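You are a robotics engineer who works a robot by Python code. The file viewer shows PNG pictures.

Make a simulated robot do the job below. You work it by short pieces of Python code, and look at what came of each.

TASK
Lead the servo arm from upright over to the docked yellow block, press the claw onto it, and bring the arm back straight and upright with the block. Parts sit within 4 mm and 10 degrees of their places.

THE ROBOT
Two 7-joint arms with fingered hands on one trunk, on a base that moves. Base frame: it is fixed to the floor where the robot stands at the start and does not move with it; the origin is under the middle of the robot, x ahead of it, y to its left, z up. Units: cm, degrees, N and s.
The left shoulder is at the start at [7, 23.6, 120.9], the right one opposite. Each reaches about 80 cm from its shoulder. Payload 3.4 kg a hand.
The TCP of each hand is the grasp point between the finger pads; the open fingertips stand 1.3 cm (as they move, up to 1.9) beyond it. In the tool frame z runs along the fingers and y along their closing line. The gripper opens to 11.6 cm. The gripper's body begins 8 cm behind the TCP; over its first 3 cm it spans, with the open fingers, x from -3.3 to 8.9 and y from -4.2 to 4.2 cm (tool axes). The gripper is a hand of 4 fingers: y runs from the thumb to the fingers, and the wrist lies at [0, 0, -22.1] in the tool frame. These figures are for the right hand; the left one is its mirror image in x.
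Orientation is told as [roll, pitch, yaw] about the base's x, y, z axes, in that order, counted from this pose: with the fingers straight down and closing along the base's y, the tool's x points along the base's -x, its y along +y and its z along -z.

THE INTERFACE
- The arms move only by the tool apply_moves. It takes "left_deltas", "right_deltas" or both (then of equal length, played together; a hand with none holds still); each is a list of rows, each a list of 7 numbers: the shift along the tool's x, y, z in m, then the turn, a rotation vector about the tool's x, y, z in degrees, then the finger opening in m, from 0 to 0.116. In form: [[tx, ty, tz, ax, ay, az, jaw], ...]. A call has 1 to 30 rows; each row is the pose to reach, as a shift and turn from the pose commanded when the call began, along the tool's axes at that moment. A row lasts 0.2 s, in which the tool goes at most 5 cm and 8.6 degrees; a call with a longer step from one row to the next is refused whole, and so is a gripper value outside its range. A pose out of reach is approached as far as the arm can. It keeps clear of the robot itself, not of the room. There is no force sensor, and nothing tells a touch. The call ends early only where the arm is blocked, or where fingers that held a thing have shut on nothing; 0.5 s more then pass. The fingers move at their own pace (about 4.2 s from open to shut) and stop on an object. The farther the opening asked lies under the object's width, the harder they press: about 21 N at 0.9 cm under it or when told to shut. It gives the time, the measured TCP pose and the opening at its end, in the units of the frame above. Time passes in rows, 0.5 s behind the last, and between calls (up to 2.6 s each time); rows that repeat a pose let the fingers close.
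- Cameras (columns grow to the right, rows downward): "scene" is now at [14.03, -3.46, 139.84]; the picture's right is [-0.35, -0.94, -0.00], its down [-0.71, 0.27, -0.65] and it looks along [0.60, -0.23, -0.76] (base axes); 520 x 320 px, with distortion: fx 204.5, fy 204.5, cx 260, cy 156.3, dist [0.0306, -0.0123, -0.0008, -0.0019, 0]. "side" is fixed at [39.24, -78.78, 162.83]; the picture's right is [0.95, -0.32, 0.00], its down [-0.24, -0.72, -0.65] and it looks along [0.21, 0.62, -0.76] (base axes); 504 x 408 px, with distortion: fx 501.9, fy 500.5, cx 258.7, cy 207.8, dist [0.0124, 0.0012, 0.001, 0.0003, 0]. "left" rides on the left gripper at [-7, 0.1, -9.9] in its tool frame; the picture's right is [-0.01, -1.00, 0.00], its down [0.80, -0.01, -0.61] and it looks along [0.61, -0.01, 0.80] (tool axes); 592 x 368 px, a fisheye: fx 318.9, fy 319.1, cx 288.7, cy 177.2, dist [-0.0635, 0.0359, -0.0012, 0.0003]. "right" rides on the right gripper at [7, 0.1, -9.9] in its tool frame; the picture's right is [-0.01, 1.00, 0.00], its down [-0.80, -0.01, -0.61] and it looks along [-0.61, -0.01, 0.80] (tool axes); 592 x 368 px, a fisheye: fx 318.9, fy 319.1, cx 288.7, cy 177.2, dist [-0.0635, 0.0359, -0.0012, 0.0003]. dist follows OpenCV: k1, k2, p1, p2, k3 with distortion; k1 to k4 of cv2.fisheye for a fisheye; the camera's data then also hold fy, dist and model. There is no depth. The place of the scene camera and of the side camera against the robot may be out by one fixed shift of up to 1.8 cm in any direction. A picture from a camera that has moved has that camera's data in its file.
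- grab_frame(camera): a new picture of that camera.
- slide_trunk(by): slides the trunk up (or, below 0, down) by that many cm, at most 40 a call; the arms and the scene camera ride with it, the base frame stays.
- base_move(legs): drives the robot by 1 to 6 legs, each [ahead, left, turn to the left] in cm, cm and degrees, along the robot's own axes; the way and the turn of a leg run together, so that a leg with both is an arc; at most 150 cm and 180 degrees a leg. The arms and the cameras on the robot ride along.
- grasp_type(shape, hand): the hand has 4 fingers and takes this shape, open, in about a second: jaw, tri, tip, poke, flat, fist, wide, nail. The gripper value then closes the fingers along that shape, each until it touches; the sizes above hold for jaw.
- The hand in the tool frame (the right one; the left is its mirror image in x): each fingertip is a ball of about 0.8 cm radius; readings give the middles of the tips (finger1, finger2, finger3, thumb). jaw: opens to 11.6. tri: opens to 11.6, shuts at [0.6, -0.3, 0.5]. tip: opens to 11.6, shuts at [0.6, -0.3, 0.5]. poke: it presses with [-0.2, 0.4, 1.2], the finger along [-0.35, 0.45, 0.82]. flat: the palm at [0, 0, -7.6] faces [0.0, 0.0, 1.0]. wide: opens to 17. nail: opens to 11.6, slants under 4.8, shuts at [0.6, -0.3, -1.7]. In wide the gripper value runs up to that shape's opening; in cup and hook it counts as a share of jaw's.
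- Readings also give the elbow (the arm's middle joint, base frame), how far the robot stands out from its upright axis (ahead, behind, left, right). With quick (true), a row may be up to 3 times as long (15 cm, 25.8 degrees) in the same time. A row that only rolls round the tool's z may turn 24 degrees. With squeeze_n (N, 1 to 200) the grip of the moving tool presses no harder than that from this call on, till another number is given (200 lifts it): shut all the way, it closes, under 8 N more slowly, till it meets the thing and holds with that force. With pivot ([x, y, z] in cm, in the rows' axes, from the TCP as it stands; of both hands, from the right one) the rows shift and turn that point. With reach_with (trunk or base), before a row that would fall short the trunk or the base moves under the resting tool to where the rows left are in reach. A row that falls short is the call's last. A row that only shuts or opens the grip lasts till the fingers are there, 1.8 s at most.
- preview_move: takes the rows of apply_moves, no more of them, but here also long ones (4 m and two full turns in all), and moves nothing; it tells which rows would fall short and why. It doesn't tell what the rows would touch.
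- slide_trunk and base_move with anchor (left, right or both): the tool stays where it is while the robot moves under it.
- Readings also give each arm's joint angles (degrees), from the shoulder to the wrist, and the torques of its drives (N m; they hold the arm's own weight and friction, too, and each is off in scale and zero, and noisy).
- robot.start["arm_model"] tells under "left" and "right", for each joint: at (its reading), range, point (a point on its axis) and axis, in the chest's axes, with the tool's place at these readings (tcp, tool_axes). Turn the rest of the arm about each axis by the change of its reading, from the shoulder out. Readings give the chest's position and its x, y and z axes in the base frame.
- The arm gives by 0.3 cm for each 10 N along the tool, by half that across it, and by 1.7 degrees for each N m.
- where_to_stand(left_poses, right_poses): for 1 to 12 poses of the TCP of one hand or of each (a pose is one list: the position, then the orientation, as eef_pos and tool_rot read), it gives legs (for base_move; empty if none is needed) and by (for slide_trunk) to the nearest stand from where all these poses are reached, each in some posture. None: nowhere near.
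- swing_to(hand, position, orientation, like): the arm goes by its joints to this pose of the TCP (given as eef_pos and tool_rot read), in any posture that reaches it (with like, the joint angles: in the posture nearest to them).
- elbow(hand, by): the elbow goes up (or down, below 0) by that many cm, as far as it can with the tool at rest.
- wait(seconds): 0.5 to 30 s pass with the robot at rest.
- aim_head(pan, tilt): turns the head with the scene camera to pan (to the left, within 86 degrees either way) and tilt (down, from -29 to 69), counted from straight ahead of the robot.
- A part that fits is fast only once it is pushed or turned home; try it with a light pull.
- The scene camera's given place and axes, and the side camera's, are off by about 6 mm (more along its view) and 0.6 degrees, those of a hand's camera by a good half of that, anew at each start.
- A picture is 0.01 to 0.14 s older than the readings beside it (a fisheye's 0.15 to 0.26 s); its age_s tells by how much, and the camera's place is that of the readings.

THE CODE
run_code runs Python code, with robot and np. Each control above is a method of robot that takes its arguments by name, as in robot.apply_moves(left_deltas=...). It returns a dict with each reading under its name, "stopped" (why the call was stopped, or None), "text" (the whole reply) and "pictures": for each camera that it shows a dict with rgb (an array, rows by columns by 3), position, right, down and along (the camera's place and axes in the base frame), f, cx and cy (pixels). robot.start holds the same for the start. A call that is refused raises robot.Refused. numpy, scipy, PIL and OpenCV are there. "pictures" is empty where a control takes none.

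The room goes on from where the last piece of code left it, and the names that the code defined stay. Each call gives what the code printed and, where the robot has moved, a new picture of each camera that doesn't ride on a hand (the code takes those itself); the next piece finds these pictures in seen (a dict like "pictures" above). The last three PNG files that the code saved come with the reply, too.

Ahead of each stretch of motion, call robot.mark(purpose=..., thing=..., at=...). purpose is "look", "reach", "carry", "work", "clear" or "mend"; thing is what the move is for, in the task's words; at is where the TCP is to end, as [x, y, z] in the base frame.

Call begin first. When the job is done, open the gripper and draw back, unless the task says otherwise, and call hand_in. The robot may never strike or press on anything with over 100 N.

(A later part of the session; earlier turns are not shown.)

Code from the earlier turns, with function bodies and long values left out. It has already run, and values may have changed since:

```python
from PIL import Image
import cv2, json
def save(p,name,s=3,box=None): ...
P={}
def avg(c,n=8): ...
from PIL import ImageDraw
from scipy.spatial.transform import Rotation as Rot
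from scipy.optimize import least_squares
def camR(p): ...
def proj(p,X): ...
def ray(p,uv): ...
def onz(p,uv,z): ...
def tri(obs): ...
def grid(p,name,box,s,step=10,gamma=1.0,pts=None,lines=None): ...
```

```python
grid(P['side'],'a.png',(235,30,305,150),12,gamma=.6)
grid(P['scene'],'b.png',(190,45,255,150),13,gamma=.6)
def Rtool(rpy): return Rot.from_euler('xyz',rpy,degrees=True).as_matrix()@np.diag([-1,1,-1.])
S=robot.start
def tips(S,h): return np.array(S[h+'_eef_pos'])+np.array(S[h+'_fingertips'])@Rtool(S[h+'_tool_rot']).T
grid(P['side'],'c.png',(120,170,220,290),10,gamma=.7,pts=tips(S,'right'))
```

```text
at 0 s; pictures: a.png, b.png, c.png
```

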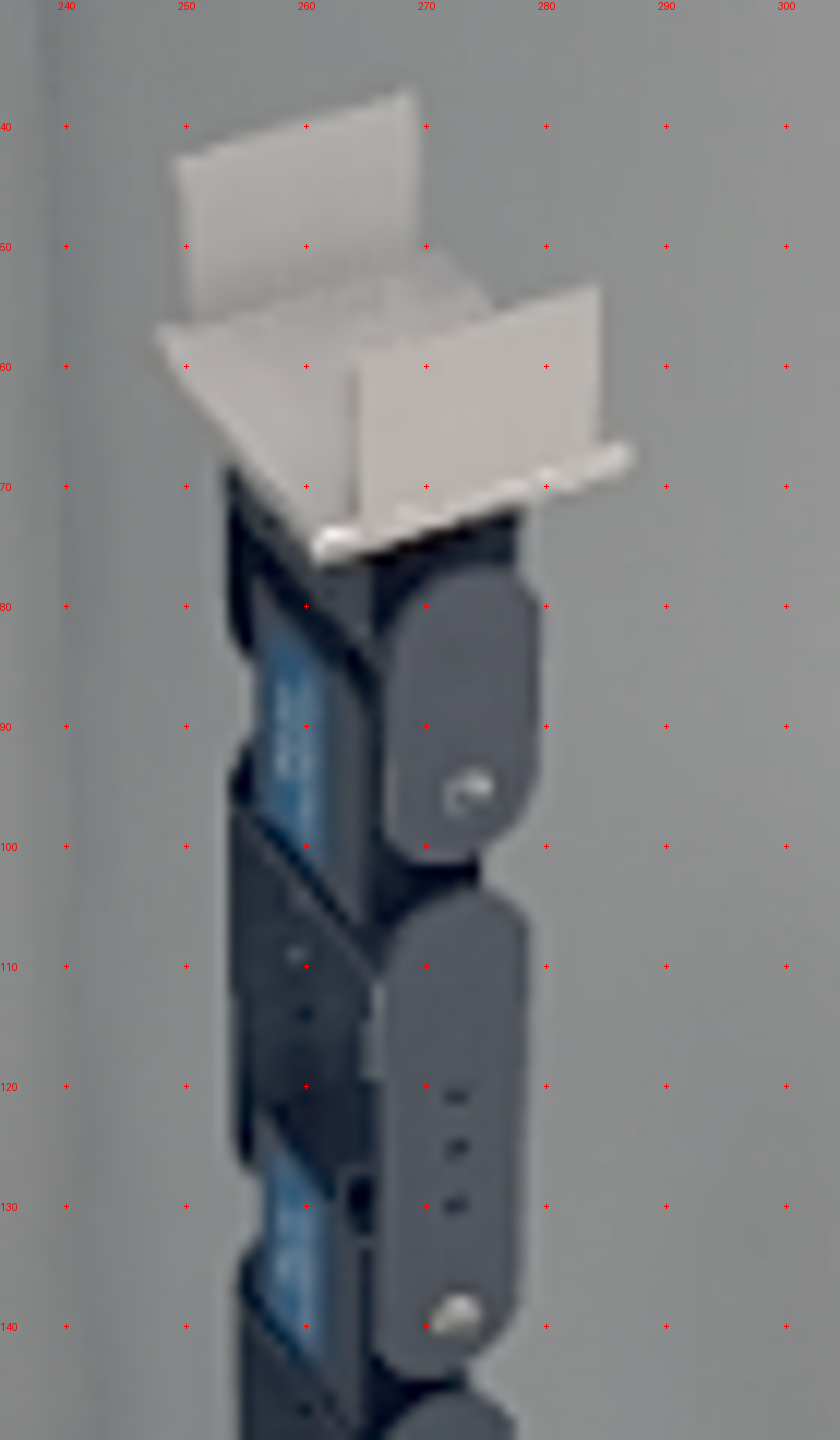

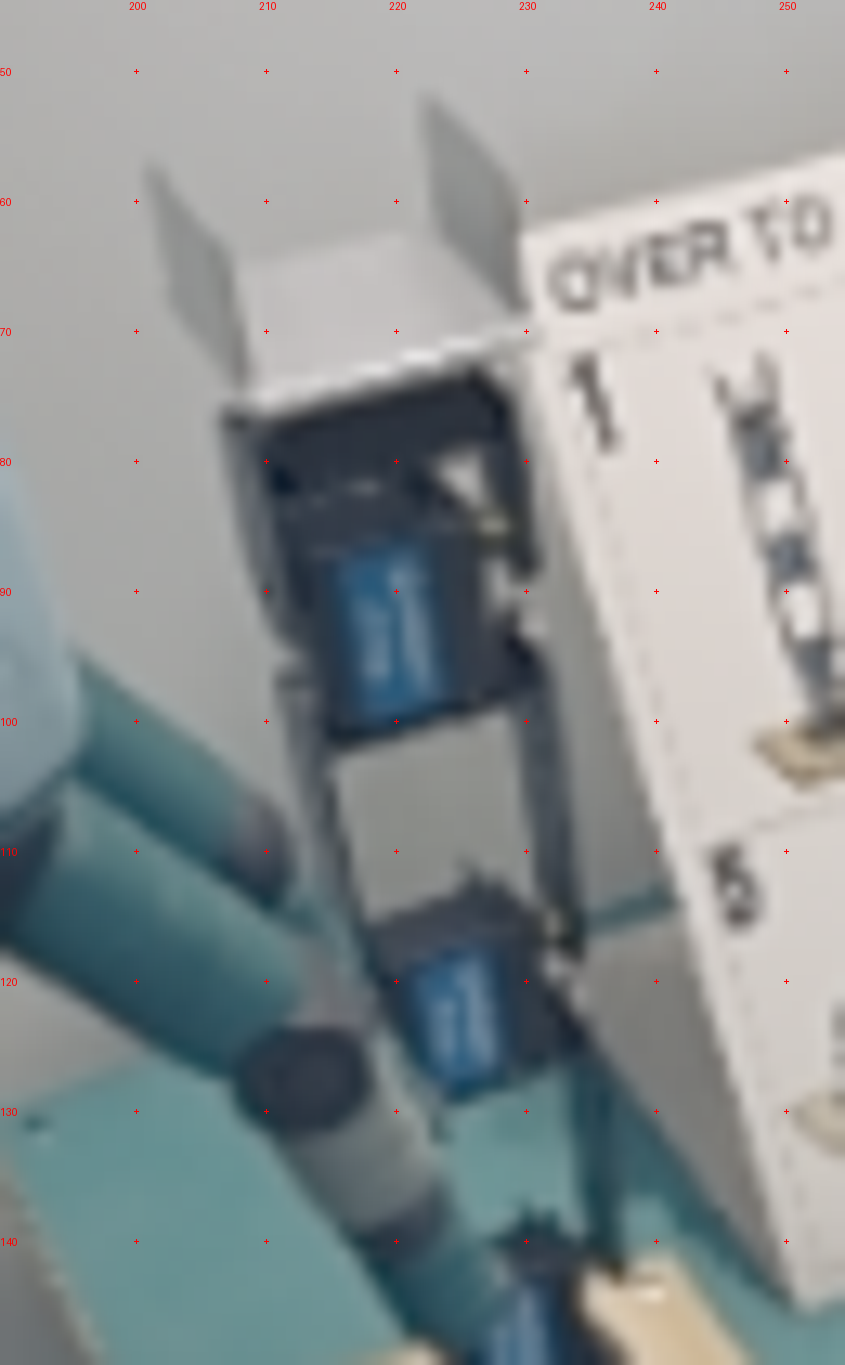

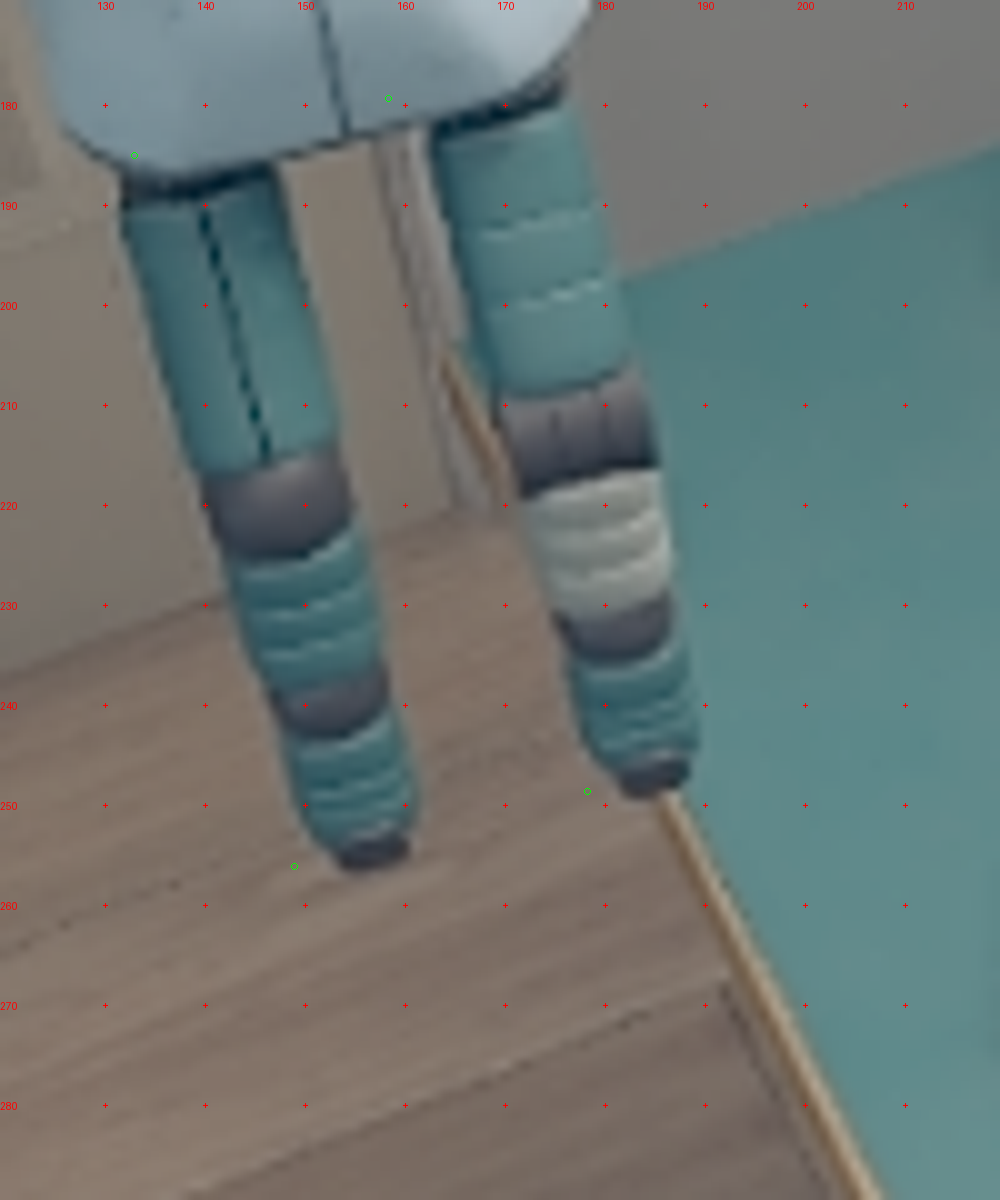

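```python
grid(P['scene'],'a.png',(115,85,395,185),6,gamma=.6,pts=np.r_[tips(S,'right'),tips(S,'left')])
grid(P['right'],'b.png',(40,40,560,368),3,step=20,gamma=.6,pts=tips(S,'right'))
P['left']=avg('left')
grid(P['left'],'c.png',(60,0,592,260),3,step=20,gamma=.6,pts=np.r_[tips(S,'right'),tips(S,'left')])
```

```text
left noise 4.1378860467075675
at 0 s; pictures: a.png, b.png, c.png
```

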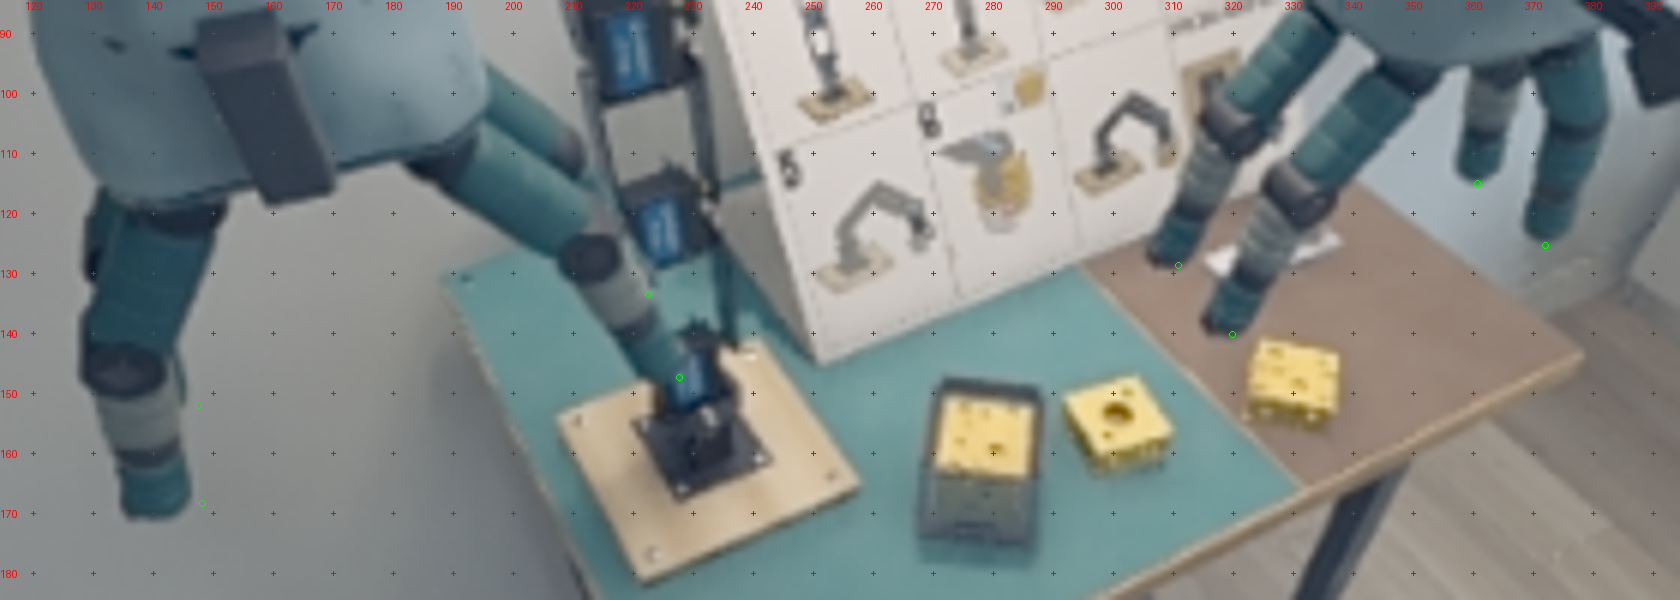

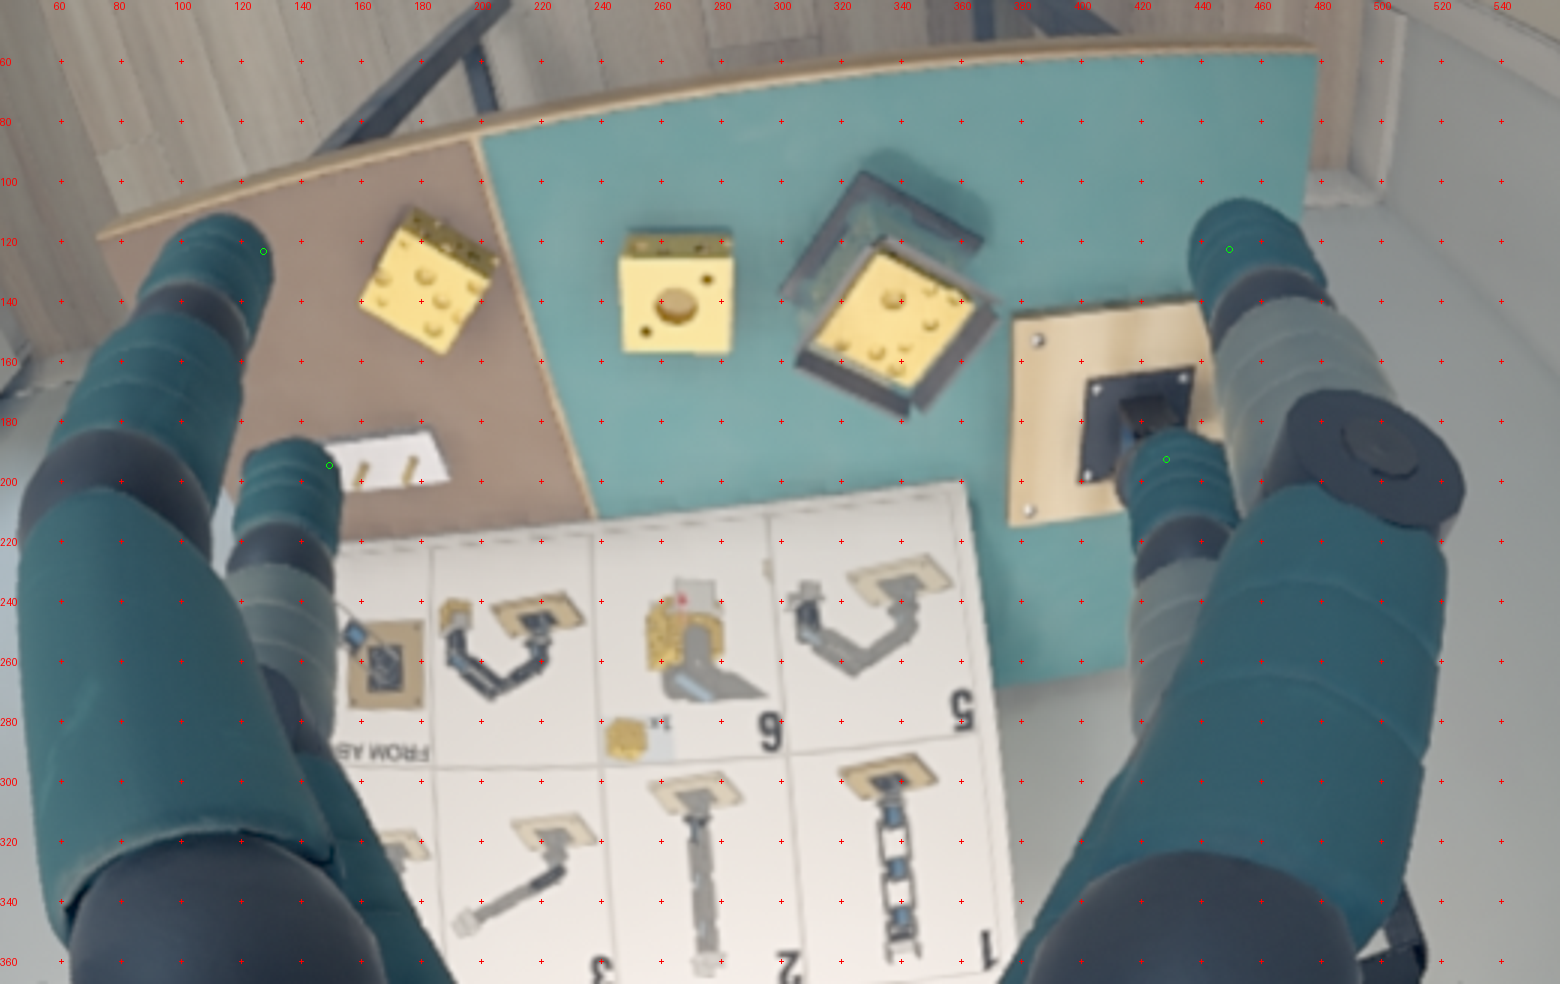

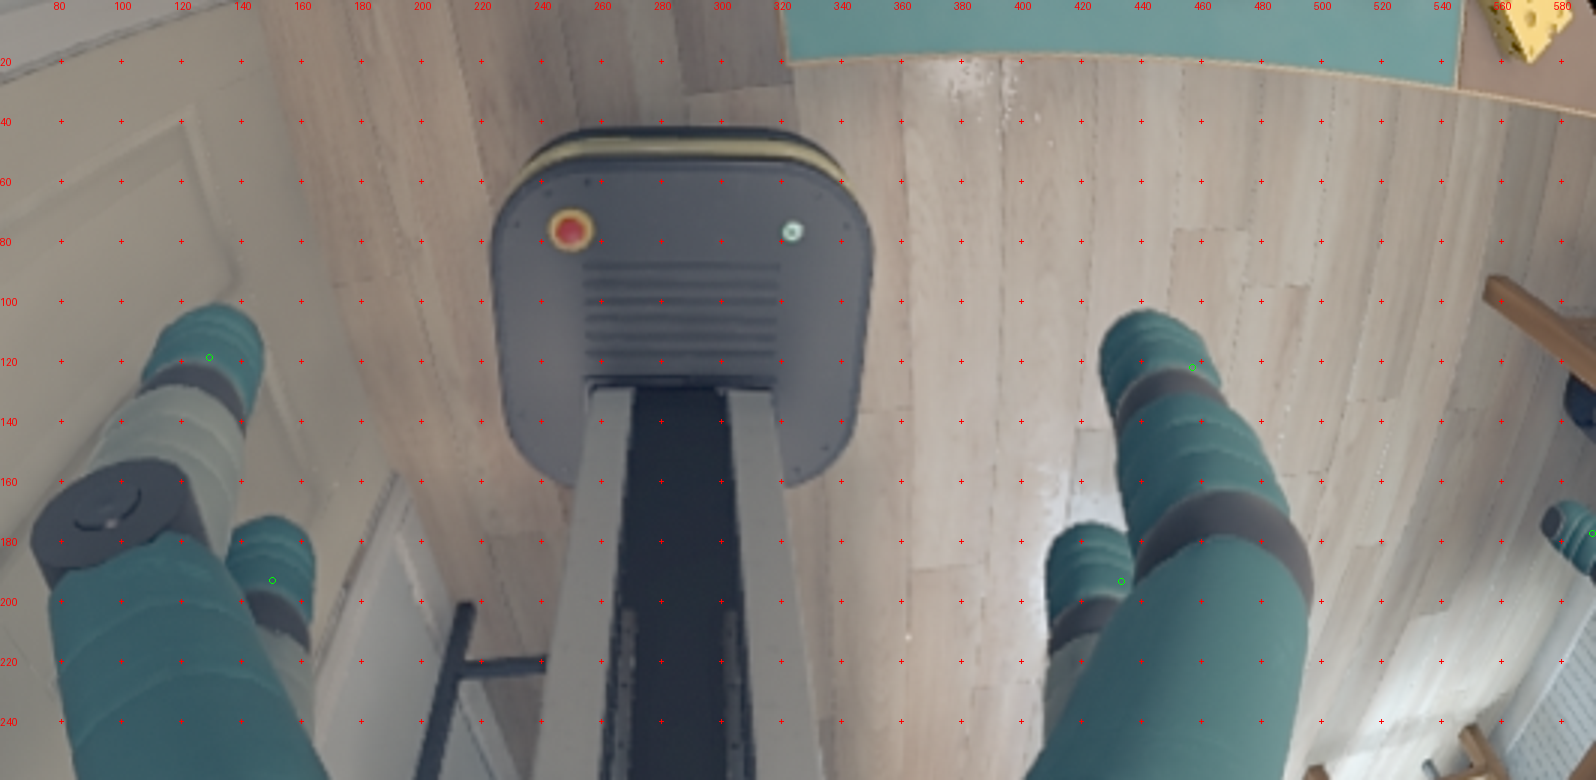

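```python
P0=dict(P)
OBS={ 'right0':(P0['right'],'right',dict(ws_mm=(385.3,152.8),ws_pm=(382.8,209.5),bs_mm=(405,169.2),bs_mp=(434,165.5),bs_pm=(402,198),wc_mm=(377.3,146.2),wc_pm=(375.7,215),A=(332.5,123.3),B=(364.7,141.5),C=(342.5,168.8),D=(310.3,153.3),hole=(337.3,139.2),h1=(275.2,132.7),h2=(254.8,150),s_mm=(246,125.5),s_mp=(284,125.5),s_pp=(283,157.5),s_pm=(247.3,156.8),t_mp=(479,56.5),t_mm=(72,118.5))),
'side0':(P0['side'],'side',dict(ws_mm=(252.5,225.9),ws_pm=(301.5,206.7),ws_mp=(229.3,189.2),bs_mm=(259.8,209.2),bs_mp=(249.4,193.4),bs_pm=(284.8,199.5),wc_mp=(222.1,188.1),wc_pm=(308.9,208.4),A=(232.3,257.5),B=(238.4,236.3),C=(263.5,240.5),D=(260.3,262.3),hole=(242.6,250.8),h1=(258.9,292.4),h2=(278.4,301.4),s_mp=(251.7,288.9),s_pp=(277.4,282.1),s_pm=(285.8,304.6),s_mm=(259.6,311.6),t_mp=(164,205),dot=(336,146.8),bl_mp=(249,42.7),bl_pp=(269.1,37),bl_mm=(264.2,59.7),bl_pm=(284.5,53.3),pa_mp=(247.4,56.8),pa_mm=(260.8,74.5),estop=(90,303),led=(100.3,375.7))),
'scene0':(P0['scene'],'scene',dict(ws_mm=(253.1,163.7),ws_pm=(239.4,143.5),ws_mp=(223.3,176.9),bs_mm=(241.1,160.8),bs_mp=(228.2,166),wc_mm=(258.2,165.2),wc_mp=(221.7,181.5),wc_pm=(241.2,141),A=(285.5,164.1),B=(270.5,162.8),C=(271.9,150.4),D=(286.8,151.5),hole=(280.6,159.4),h1=(299.1,157.1),h2=(302.3,149.8),s_mp=(297,160.3),s_pp=(291.5,150.3),s_pm=(304,147),s_mm=(310.1,156.5),t_mp=(231,219.2),t_mm=(378.5,143),dot=(192.3,130.9),bl_pp=(200.9,56.7),bl_mp=(207,63.7),bl_pm=(222.1,51.4),bl_mm=(229.1,58.3),pa_mp=(208,74.9),pa_mm=(231,69.5))),
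'left0':(P0['left'],'left',dict(estop=(249.5,76),led=(323.5,76.5),t_mp=(322,21.5)))}
tr=tips(S,'right');tl=tips(S,'left');print(tr,tl)
KN=[('side0',tr[3],(155.5,250.5),2),('side0',tr[2],(183.5,243),2),('scene0',tr[0],(319,137),1.5),('scene0',tr[1],(310,125.5),1.5),('scene0',tr[2],(361,111.5),1.5),('scene0',tr[3],(372.5,121),1.5),('scene0',tl[1],(140.3,166.5),2)]
CN=['scene','side','left','right']
def corr(p,c):
    q=dict(p);M=camR(p);q['position']=np.array(p['position'])+M.T@c[:3];M2=Rot.from_rotvec(np.radians(c[3:6])).as_matrix()@M
    q['right'],q['down'],q['along']=M2;return q
def BA():
    global CC,X
    names=sorted({n for o in OBS.values() for n in o[2] if sum(n in o2[2] for o2 in OBS.values())>1})
    X0=np.array([tri([(o[0],o[2][n]) for o in OBS.values() if n in o[2]])[0] for n in names])
    sig=np.array([[.9,.9,1,.4,.4,.4]]*2+[[.2,.2,.3,.25,.25,.25]]*2)
    def f(x):
        c=dict(zip(CN,x[:24].reshape(4,6)));X=dict(zip(names,x[24:].reshape(-1,3)));r=[x[:24]/sig.ravel()]
        for k,(p,cn,o) in OBS.items():
            q=corr(p,c[cn]);ns=[n for n in o if n in X];r.append(((proj(q,[X[n] for n in ns])-[o[n] for n in ns])/.5).ravel())
        for k,Xk,uv,s in KN: r.append((proj(corr(OBS[k][0],c[OBS[k][1]]),Xk)[0]-uv)/s)
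        for g in [['ws_mm','ws_pm','ws_mp'],['t_mp','t_mm','dot'],['A','B','C','D','hole'],['h1','h2','s_mm','s_mp','s_pp','s_pm'],['bs_mm','bs_mp','bs_pm'],['wc_mm','wc_mp','wc_pm']]:
            z=np.array([X[n][2] for n in g]);r.append((z-z.mean())/.05)
        return np.concatenate(r)
    s=least_squares(f,np.r_[np.zeros(24),X0.ravel()],loss='soft_l1')
    CC=dict(zip(CN,s.x[:24].reshape(4,6)));X=dict(zip(names,s.x[24:].reshape(-1,3)))
    print('cost',s.cost,len(s.fun)-len(s.x));
    for k in CC:print(k,CC[k])
    for n in names: print(n,X[n],[(k,(proj(corr(o[0],CC[o[1]]),X[n])[0]-o[2][n]).round(1).tolist()) for k,o in OBS.items() if n in o[2]])
    for k,Xk,uv,s_ in KN: print(k,proj(corr(OBS[k][0],CC[OBS[k][1]]),Xk)[0]-uv)
BA()
```

```text
[[ 37.76 -25.74 109.5 ]
 [ 41.48 -25.78 109.5 ]
 [ 41.51 -38.96 109.46]
 [ 37.67 -38.94 109.48]] [[ 43.069   6.381 112.988]
 [ 39.229   6.351 113.045]
 [ 39.279  -6.839 112.972]
 [ 43.079  -6.869 112.985]]
cost 19.170557196722964 104
scene [ 0.404  0.446  0.87  -0.026 -0.017 -0.272]
side [-0.653  0.663 -0.156  0.127  0.099 -0.15 ]
left [ 0.08  -0.023 -0.121  0.138 -0.049  0.023]
right [ 0.228 -0.167  0.7   -0.083 -0.093  0.203]
A [ 50.584 -26.787  85.129] [('right0', [0.0, -0.1]), ('side0', [-0.0, 0.0]), ('scene0', [-0.1, -0.3])]
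B [ 53.111 -22.419  85.127] [('right0', [0.0, -0.1]), ('side0', [-0.0, 0.1]), ('scene0', [-0.1, -0.8])]
C [ 57.424 -24.93   85.135] [('right0', [0.1, 0.0]), ('side0', [0.2, -0.0]), ('scene0', [0.3, 0.6])]
D [ 55.07  -29.401  85.119] [('right0', [-0.3, 0.6]), ('side0', [-0.7, -0.1]), ('scene0', [-0.2, 0.8])]
bl_mm [ 61.003 -14.23  117.516] [('side0', [-0.1, 0.2]), ('scene0', [-0.2, -0.2])]
bl_mp [ 60.182  -8.985 117.576] [('side0', [-0.1, 0.4]), ('scene0', [-0.3, -0.5])]
bl_pm [ 64.647 -13.607 117.589] [('side0', [0.0, -0.1]), ('scene0', [0.1, 0.2])]
bl_pp [ 63.872  -8.376 117.582] [('side0', [-0.1, 0.2]), ('scene0', [-0.1, -0.2])]
bs_mm [ 60.304 -14.045  81.191] [('right0', [-0.1, -0.1]), ('side0', [0.0, -0.1]), ('scene0', [-0.0, 0.0])]
bs_mp [59.581 -9.019 81.19 ] [('right0', [-0.2, 0.1]), ('side0', [-0.1, -0.2]), ('scene0', [-0.1, 0.2])]
bs_pm [ 66.267 -13.198  81.189] [('right0', [-0.0, 0.0]), ('side0', [-0.0, -0.0])]
dot [84.514  0.054 79.523] [('side0', [0.1, 0.1]), ('scene0', [-0.2, 0.2])]
estop [13.257 12.708 23.412] [('side0', [0.2, 0.0]), ('left0', [-0.1, 0.3])]
h1 [ 53.433 -33.918  82.41 ] [('right0', [0.0, -0.1]), ('side0', [0.1, -0.1]), ('scene0', [0.1, -0.0])]
h2 [ 56.153 -36.804  82.404] [('right0', [0.1, 0.0]), ('side0', [-0.0, -0.1]), ('scene0', [0.4, -0.1])]
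hole [ 52.848 -26.016  85.137] [('right0', [0.1, 0.1]), ('side0', [0.0, 0.3]), ('scene0', [-0.1, 0.1])]
led [ 13.354 -11.784  23.306] [('side0', [-0.0, -0.0]), ('left0', [0.0, -0.0])]
pa_mm [ 60.437 -14.309 115.038] [('side0', [0.1, -0.2]), ('scene0', [0.2, 0.3])]
pa_mp [ 59.963  -8.741 114.984] [('side0', [0.1, -0.3]), ('scene0', [0.2, 0.3])]
s_mm [ 52.279 -37.728  82.416] [('right0', [0.2, -0.0]), ('side0', [0.1, 0.2]), ('scene0', [0.0, -0.1])]
s_mp [ 52.386 -32.739  82.396] [('right0', [0.0, 0.1]), ('side0', [-0.1, -0.2]), ('scene0', [0.6, -0.2])]
s_pm [ 57.212 -37.915  82.423] [('right0', [0.2, -0.2]), ('side0', [0.2, 0.2]), ('scene0', [-0.1, -0.1])]
s_pp [ 57.399 -32.93   82.409] [('right0', [0.1, -0.1]), ('side0', [0.1, -0.1]), ('scene0', [0.3, -0.1])]
t_mm [ 50.597 -68.286  79.517] [('right0', [-0.1, -0.0]), ('scene0', [-0.1, 0.0])]
t_mp [41.273 -4.631 79.511] [('right0', [-0.3, -0.2]), ('side0', [-0.5, -0.8]), ('scene0', [-0.4, -0.4]), ('left0', [0.1, -0.1])]
wc_mm [ 56.388 -19.214  80.917] [('right0', [0.0, -0.0]), ('scene0', [-0.0, -0.0])]
wc_mp [54.412 -5.371 80.911] [('side0', [-0.1, -0.0]), ('scene0', [0.0, -0.3])]
wc_pm [ 70.294 -17.104  80.922] [('right0', [0.1, -0.0]), ('side0', [0.0, 0.4]), ('scene0', [-0.3, -0.2])]
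ws_mm [ 57.474 -17.774  81.004] [('right0', [0.2, 0.1]), ('side0', [0.1, 0.1]), ('scene0', [0.3, 0.2])]
ws_mp [55.839 -6.298 81.003] [('side0', [0.0, -0.0]), ('scene0', [0.0, 0.1])]
ws_pm [ 68.978 -16.098  81.   ] [('right0', [-0.1, 0.1]), ('side0', [-0.1, -0.1]), ('scene0', [0.0, 0.1])]
side0 [-0.134 -0.455]
side0 [ 0.967 -0.43 ]
scene0 [-0.036  0.463]
scene0 [-0.082  0.549]
scene0 [-0.415  0.554]
scene0 [-0.357  1.257]
scene0 [2.209 0.145]
at 0 s; pictures: none, as the robot has not moved
```

```python
C0={c:corr(P0[c],CC[c]) for c in CN}
O=np.array([62.41,-11.22,0]);psi0=8.25
def Rz(a): return Rot.from_euler('z',a,degrees=True).as_matrix()
def onplane(p,uv,pt,n):
    v=ray(p,uv);return p['position']+v*np.dot(pt-p['position'],n)/np.dot(v,n)
ex,ey=Rz(psi0)[:,0],Rz(psi0)[:,1]
for n,uv in dict(wr=(273.5,95.5),el=(272.6,139),sh=(271.3,179),w_top=(273.8,76.7),w_bot=(272,101.5),w_l=(266.5,90),w_r=(279.5,88),f_top=(273.5,103.5),f_bot=(271,144.3),u_top=(272,145)).items():
    print(n,[Rz(-psi0)@(onplane(C0['side'],uv,O-ey*w,ey)-O) for w in (2.6,2.9)],Rz(-psi0)@(onplane(C0['side'],uv,O,ex)-O))
for n,uv in dict(l_top=(206.5,76),l_bot=(210.5,93),r_bot=(231,88),r_top=(229,75),fl=(211,97),fr=(231.5,95),fr2=(234.3,116),horn=(227.5,85),horn2=(232.3,115)).items():
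    print(n,[Rz(-psi0)@(onplane(C0['scene'],uv,O+ex*w,ex)-O) for w in (-1.2,0,1.2)])
# board
bl=tri([(C0['side'],(300.6,225)),(C0['scene'],(251.3,145.3)),(C0['right'],(361,199.5))]);tl_=tri([(C0['side'],(384,104)),(C0['scene'],(229.5,62.3))]);print(bl,tl_)
bl=bl[0];tl_=tl_[0];b2=onz(C0['side'],(358.5,306),bl[2]);print(b2)
u=(b2-bl)/np.linalg.norm(b2-bl);v=tl_-bl;v-=u*(u@v);H=np.linalg.norm(v);v/=H
print('tr',onplane(C0['scene'],(324.5,38.5),bl,np.cross(u,v)))
def rect(p,name):
    uu,vv=np.meshgrid(np.arange(0,44,.03),np.arange(H,0,-.03));Q=bl+uu.reshape(-1,1)*u+vv.reshape(-1,1)*v
    m=proj(p,Q).reshape(*uu.shape,2).astype(np.float32);Image.fromarray(cv2.remap(p['rgb'].astype(np.uint8),m[...,0],m[...,1],cv2.INTER_CUBIC)).save(name)
rect(C0['side'],'a.png');rect(C0['right'],'b.png')
```

```text
wr [array([  0.101,  -2.6  , 109.894]), array([ -0.064,  -2.9  , 110.152])] [  0.     -2.784 110.052]
el [array([  0.132,  -2.6  , 100.03 ]), array([ -0.033,  -2.9  , 100.336])] [  0.     -2.84  100.274]
sh [array([ 0.056, -2.6  , 89.333]), array([-0.109, -2.9  , 89.691])] [ 0.    -2.702 89.454]
w_top [array([  0.072,  -2.6  , 113.682]), array([ -0.092,  -2.9  , 113.921])] [  0.     -2.732 113.787]
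w_bot [array([ -0.164,  -2.6  , 108.725]), array([ -0.327,  -2.9  , 108.989])] [  0.     -2.299 108.46 ]
w_l [array([ -1.254,  -2.6  , 111.482]), array([ -1.412,  -2.9  , 111.732])] [  0.     -0.22  109.496]
w_r [array([  1.22,  -2.6 , 111.06]), array([  1.05 ,  -2.9  , 111.312])] [  0.     -4.751 112.869]
f_top [array([  0.139,  -2.6  , 108.191]), array([ -0.026,  -2.9  , 108.457])] [  0.     -2.853 108.415]
f_bot [array([-0.181, -2.6  , 98.839]), array([-0.345, -2.9  , 99.151])] [ 0.    -2.267 98.492]
u_top [array([ 0.035, -2.6  , 98.572]), array([-0.13 , -2.9  , 98.886])] [ 0.    -2.663 98.639]
l_top [array([ -1.2  ,   3.018, 114.442]), array([  0.   ,   2.725, 113.799]), array([  1.2  ,   2.431, 113.155])]
l_bot [array([ -1.2  ,   2.947, 109.97 ]), array([ -0.   ,   2.651, 109.208]), array([  1.2  ,   2.356, 108.447])]
r_bot [array([ -1.2  ,  -2.593, 109.715]), array([  0.   ,  -3.034, 108.947]), array([  1.2  ,  -3.476, 108.179])]
r_top [array([ -1.2  ,  -2.501, 113.262]), array([ -0.   ,  -2.94 , 112.587]), array([  1.2  ,  -3.379, 111.912])]
fl [array([ -1.2  ,   3.038, 108.855]), array([ -0.   ,   2.745, 108.064]), array([  1.2  ,   2.453, 107.273])]
fr [array([ -1.2  ,  -2.486, 107.687]), array([  0.   ,  -2.924, 106.865]), array([  1.2  ,  -3.363, 106.044])]
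fr2 [array([ -1.2  ,  -2.526, 100.663]), array([ 0.   , -2.965, 99.657]), array([ 1.2  , -3.405, 98.65 ])]
horn [array([ -1.2  ,  -1.761, 110.801]), array([  0.   ,  -2.18 , 110.061]), array([  1.2  ,  -2.599, 109.321])]
horn2 [array([ -1.2  ,  -1.955, 101.249]), array([  0.   ,  -2.379, 100.258]), array([ 1.2  , -2.803, 99.267])]
(array([ 67.109, -20.249,  80.372]), [array([-0.3,  0.1]), array([-0.2, -0.1]), array([-0.5, -0.1])]) (array([ 81.751, -18.738, 106.825]), [array([-0.3,  0.8]), array([-0.3, -0.4])])
[ 70.213 -41.34   80.372]
tr [ 87.57  -59.328 106.548]
at 0 s; pictures: a.png, b.png
```

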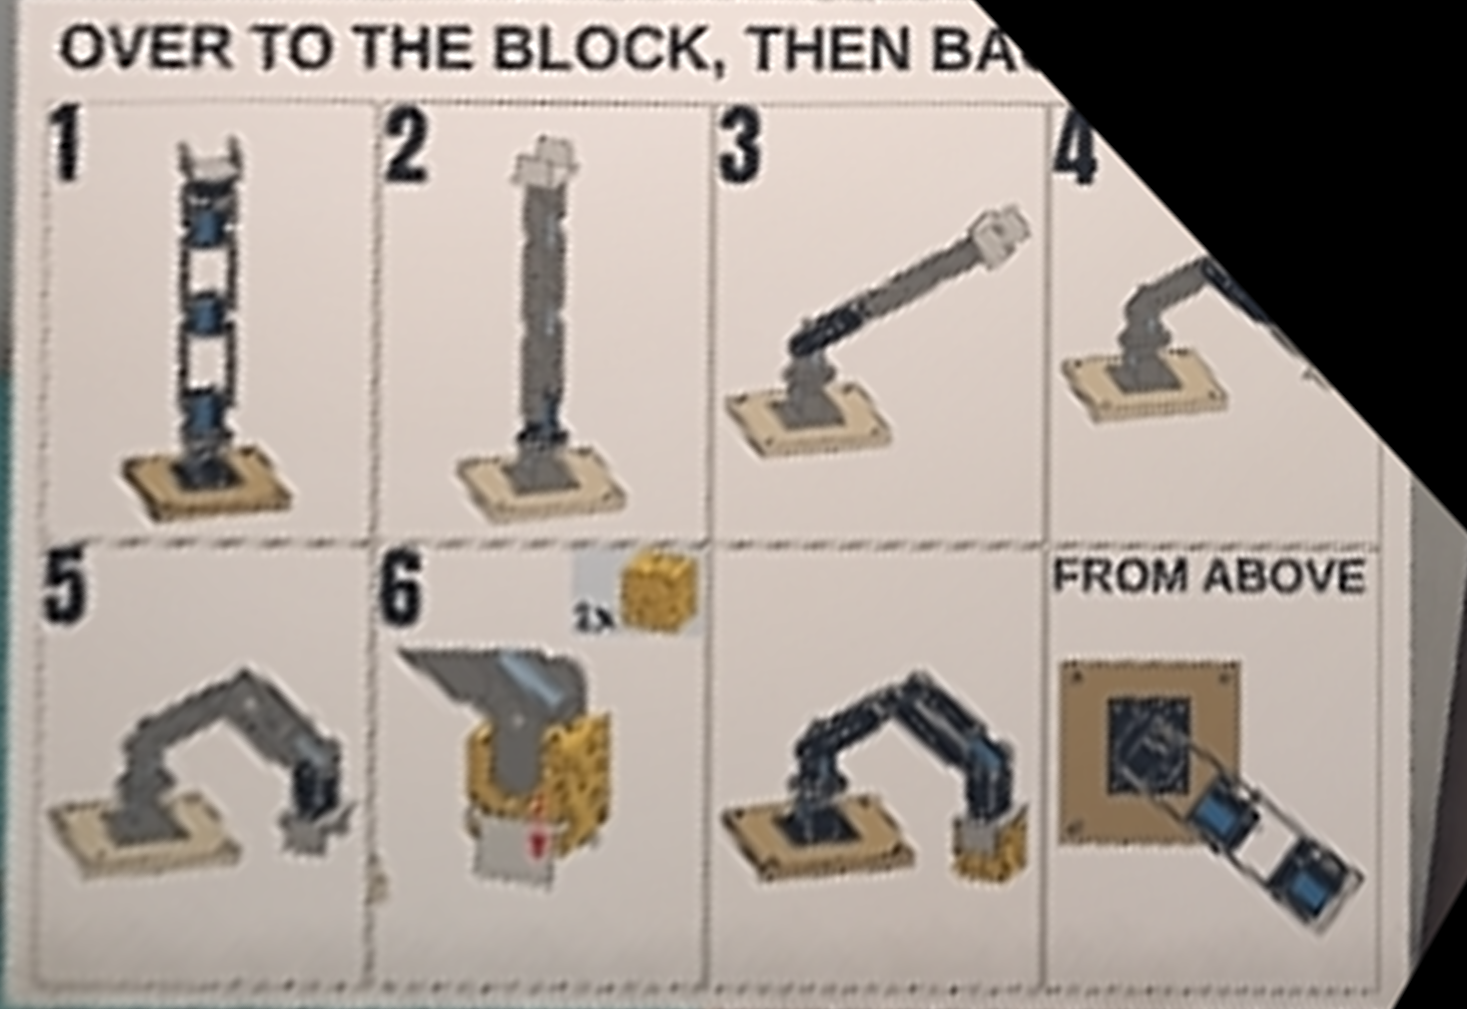

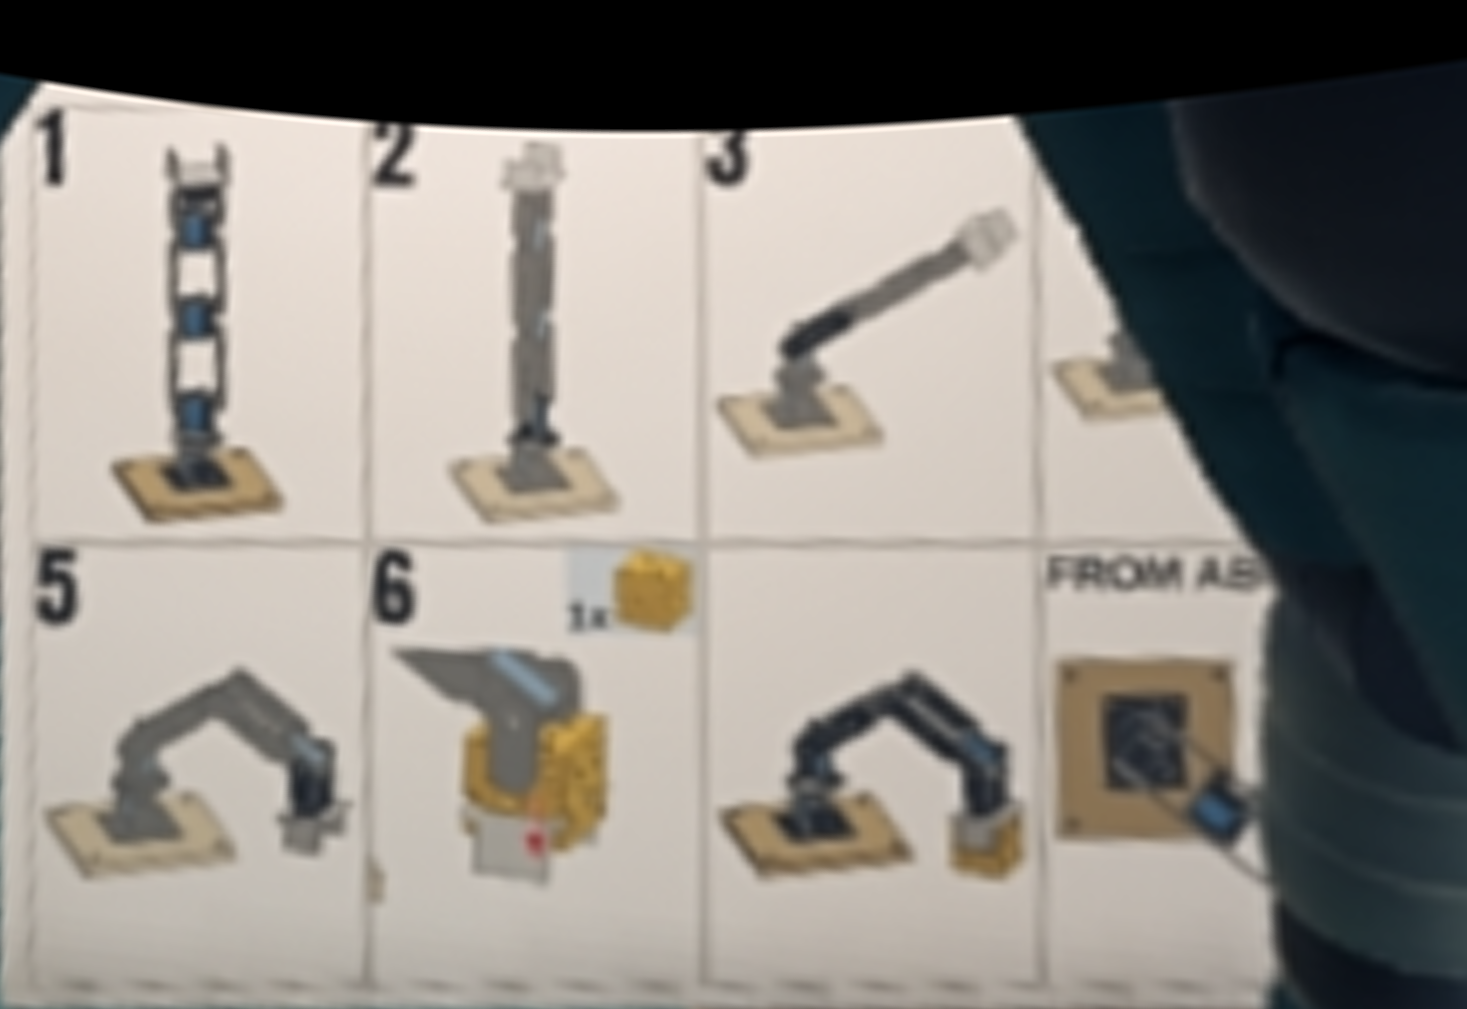

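```python
for n,uv in dict(wall1=(130,257),wall2=(218,213),lwall=(135,305),leg1=(245,263),leg2=(317.5,220)).items(): print(n,onz(C0['scene'],uv,0))
for n,uv in dict(leg=(222,362),door1=(20,273),door2=(165,222)).items(): print(n,onz(C0['side'],uv,0))
for n,uv in dict(front=(288,42),l=(224,85),r=(351,85)).items(): print(n,onz(C0['left'],uv,12),onz(C0['left'],uv,22))
B0=np.array([54.05,-25.88,0]);psi1=60.3
for n,o in dict(lip1=[('right',(341.7,179.5)),('side',(269.3,236.8))],lip2=[('right',(347.3,177)),('side',(266.3,234.8))],lip3=[('right',(372.8,144.5)),('side',(237.3,229.8))],lip4=[('right',(334.5,117.7)),('side',(225.7,255.3))],foot=[('right',(326.8,96.5)),('side',(226.3,275.7))]).items():
    x,e=tri([(C0[c],uv) for c,uv in o]);print(n,Rz(-psi1)@(x-B0),e)
AM=robot.start['arm_model']
def fk(h,q):
    m=AM[h];R=np.eye(3);t=np.zeros(3);pts=[];axs=[]
    for i in range(7):
        a=np.array(m['axis'][i]);a=a/np.linalg.norm(a);p=np.array(m['point'][i]);pts.append(R@p+t);axs.append(R@a)
        th=np.radians(q[i]-m['at'][i]);K=np.array([[0,-a[2],a[1]],[a[2],0,-a[0]],[-a[1],a[0],0]]);Ri=np.eye(3)+np.sin(th)*K+(1-np.cos(th))*K@K
        t=t+R@(p-Ri@p);R=R@Ri
    return R@np.array(m['tcp'])+t,R@np.array(m['tool_axes']).T,np.array(pts),np.array(axs)
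for h in ['left','right']: print(h,*fk(h,np.zeros(7)),sep='\n')
import os;print(os.cpu_count())
save(P['scene'],'a.png',3)
```

```text
wall1 [76.469 59.109  0.   ]
wall2 [85.115  1.675  0.   ]
lwall [49.297 55.856  0.   ]
leg1 [47.192 -6.319  0.   ]
leg2 [ 54.906 -62.324   0.   ]
leg [48.497 -8.902  0.   ]
door1 [-14.901  50.048   0.   ]
door2 [42.63  56.912  0.   ]
front [22.482  0.077 12.   ] [24.793  0.064 22.   ]
l [ 6.017 24.01  12.   ] [ 9.805 21.85  22.   ]
r [  6.471 -23.729  12.   ] [ 10.218 -21.607  22.   ]
lip1 [ 2.89  -3.464 86.074] [array([-0.1, -0.1]), array([ 0. , -0.1])]
lip2 [ 3.361 -2.802 85.956] [array([-0.1, -0.2]), array([ 0.1, -0.1])]
lip3 [ 3.427  2.946 85.857] [array([0.4, 0.5]), array([-0.2,  0.4])]
lip4 [-3.067  3.67  86.233] [array([0.3, 0.5]), array([-0.2,  0.3])]
foot [-3.466  3.718 80.084] [array([-0.2, -0.3]), array([ 0.1, -0.2])]
left
[  6.889  23.67  -79.839]
[[ 0.     1.     0.003]
 [ 1.    -0.    -0.001]
 [-0.001  0.003 -1.   ]]
[[  6.7    17.07    0.01 ]
 [  6.698  23.76    0.002]
 [  6.713  23.742  -8.203]
 [  9.622  23.725 -27.335]
 [  6.772  23.713 -37.059]
 [  6.828  23.698 -57.699]
 [  6.85   23.682 -63.199]]
[[ 0.    -1.     0.001]
 [ 1.     0.     0.003]
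 [-0.003  0.001  1.   ]
 [-0.    -1.     0.001]
 [-0.003  0.001  1.   ]
 [-0.    -1.     0.001]
 [-0.003  0.001  1.   ]]
right
[  6.898 -23.556 -79.795]
[[ 0.     1.     0.002]
 [ 1.    -0.    -0.001]
 [-0.001  0.002 -1.   ]]
[[  6.7   -16.77    0.05 ]
 [  6.702 -23.46    0.05 ]
 [  6.717 -23.474  -8.159]
 [  9.629 -23.492 -27.297]
 [  6.786 -23.506 -37.022]
 [  6.84  -23.533 -57.654]
 [  6.857 -23.542 -63.154]]
[[ 0.    -1.     0.001]
 [-1.    -0.    -0.002]
 [ 0.002 -0.001 -1.   ]
 [ 0.    -1.     0.001]
 [ 0.002 -0.001 -1.   ]
 [-0.    -1.     0.001]
 [ 0.002 -0.001 -1.   ]]
2
at 0 s; pictures: a.png
```

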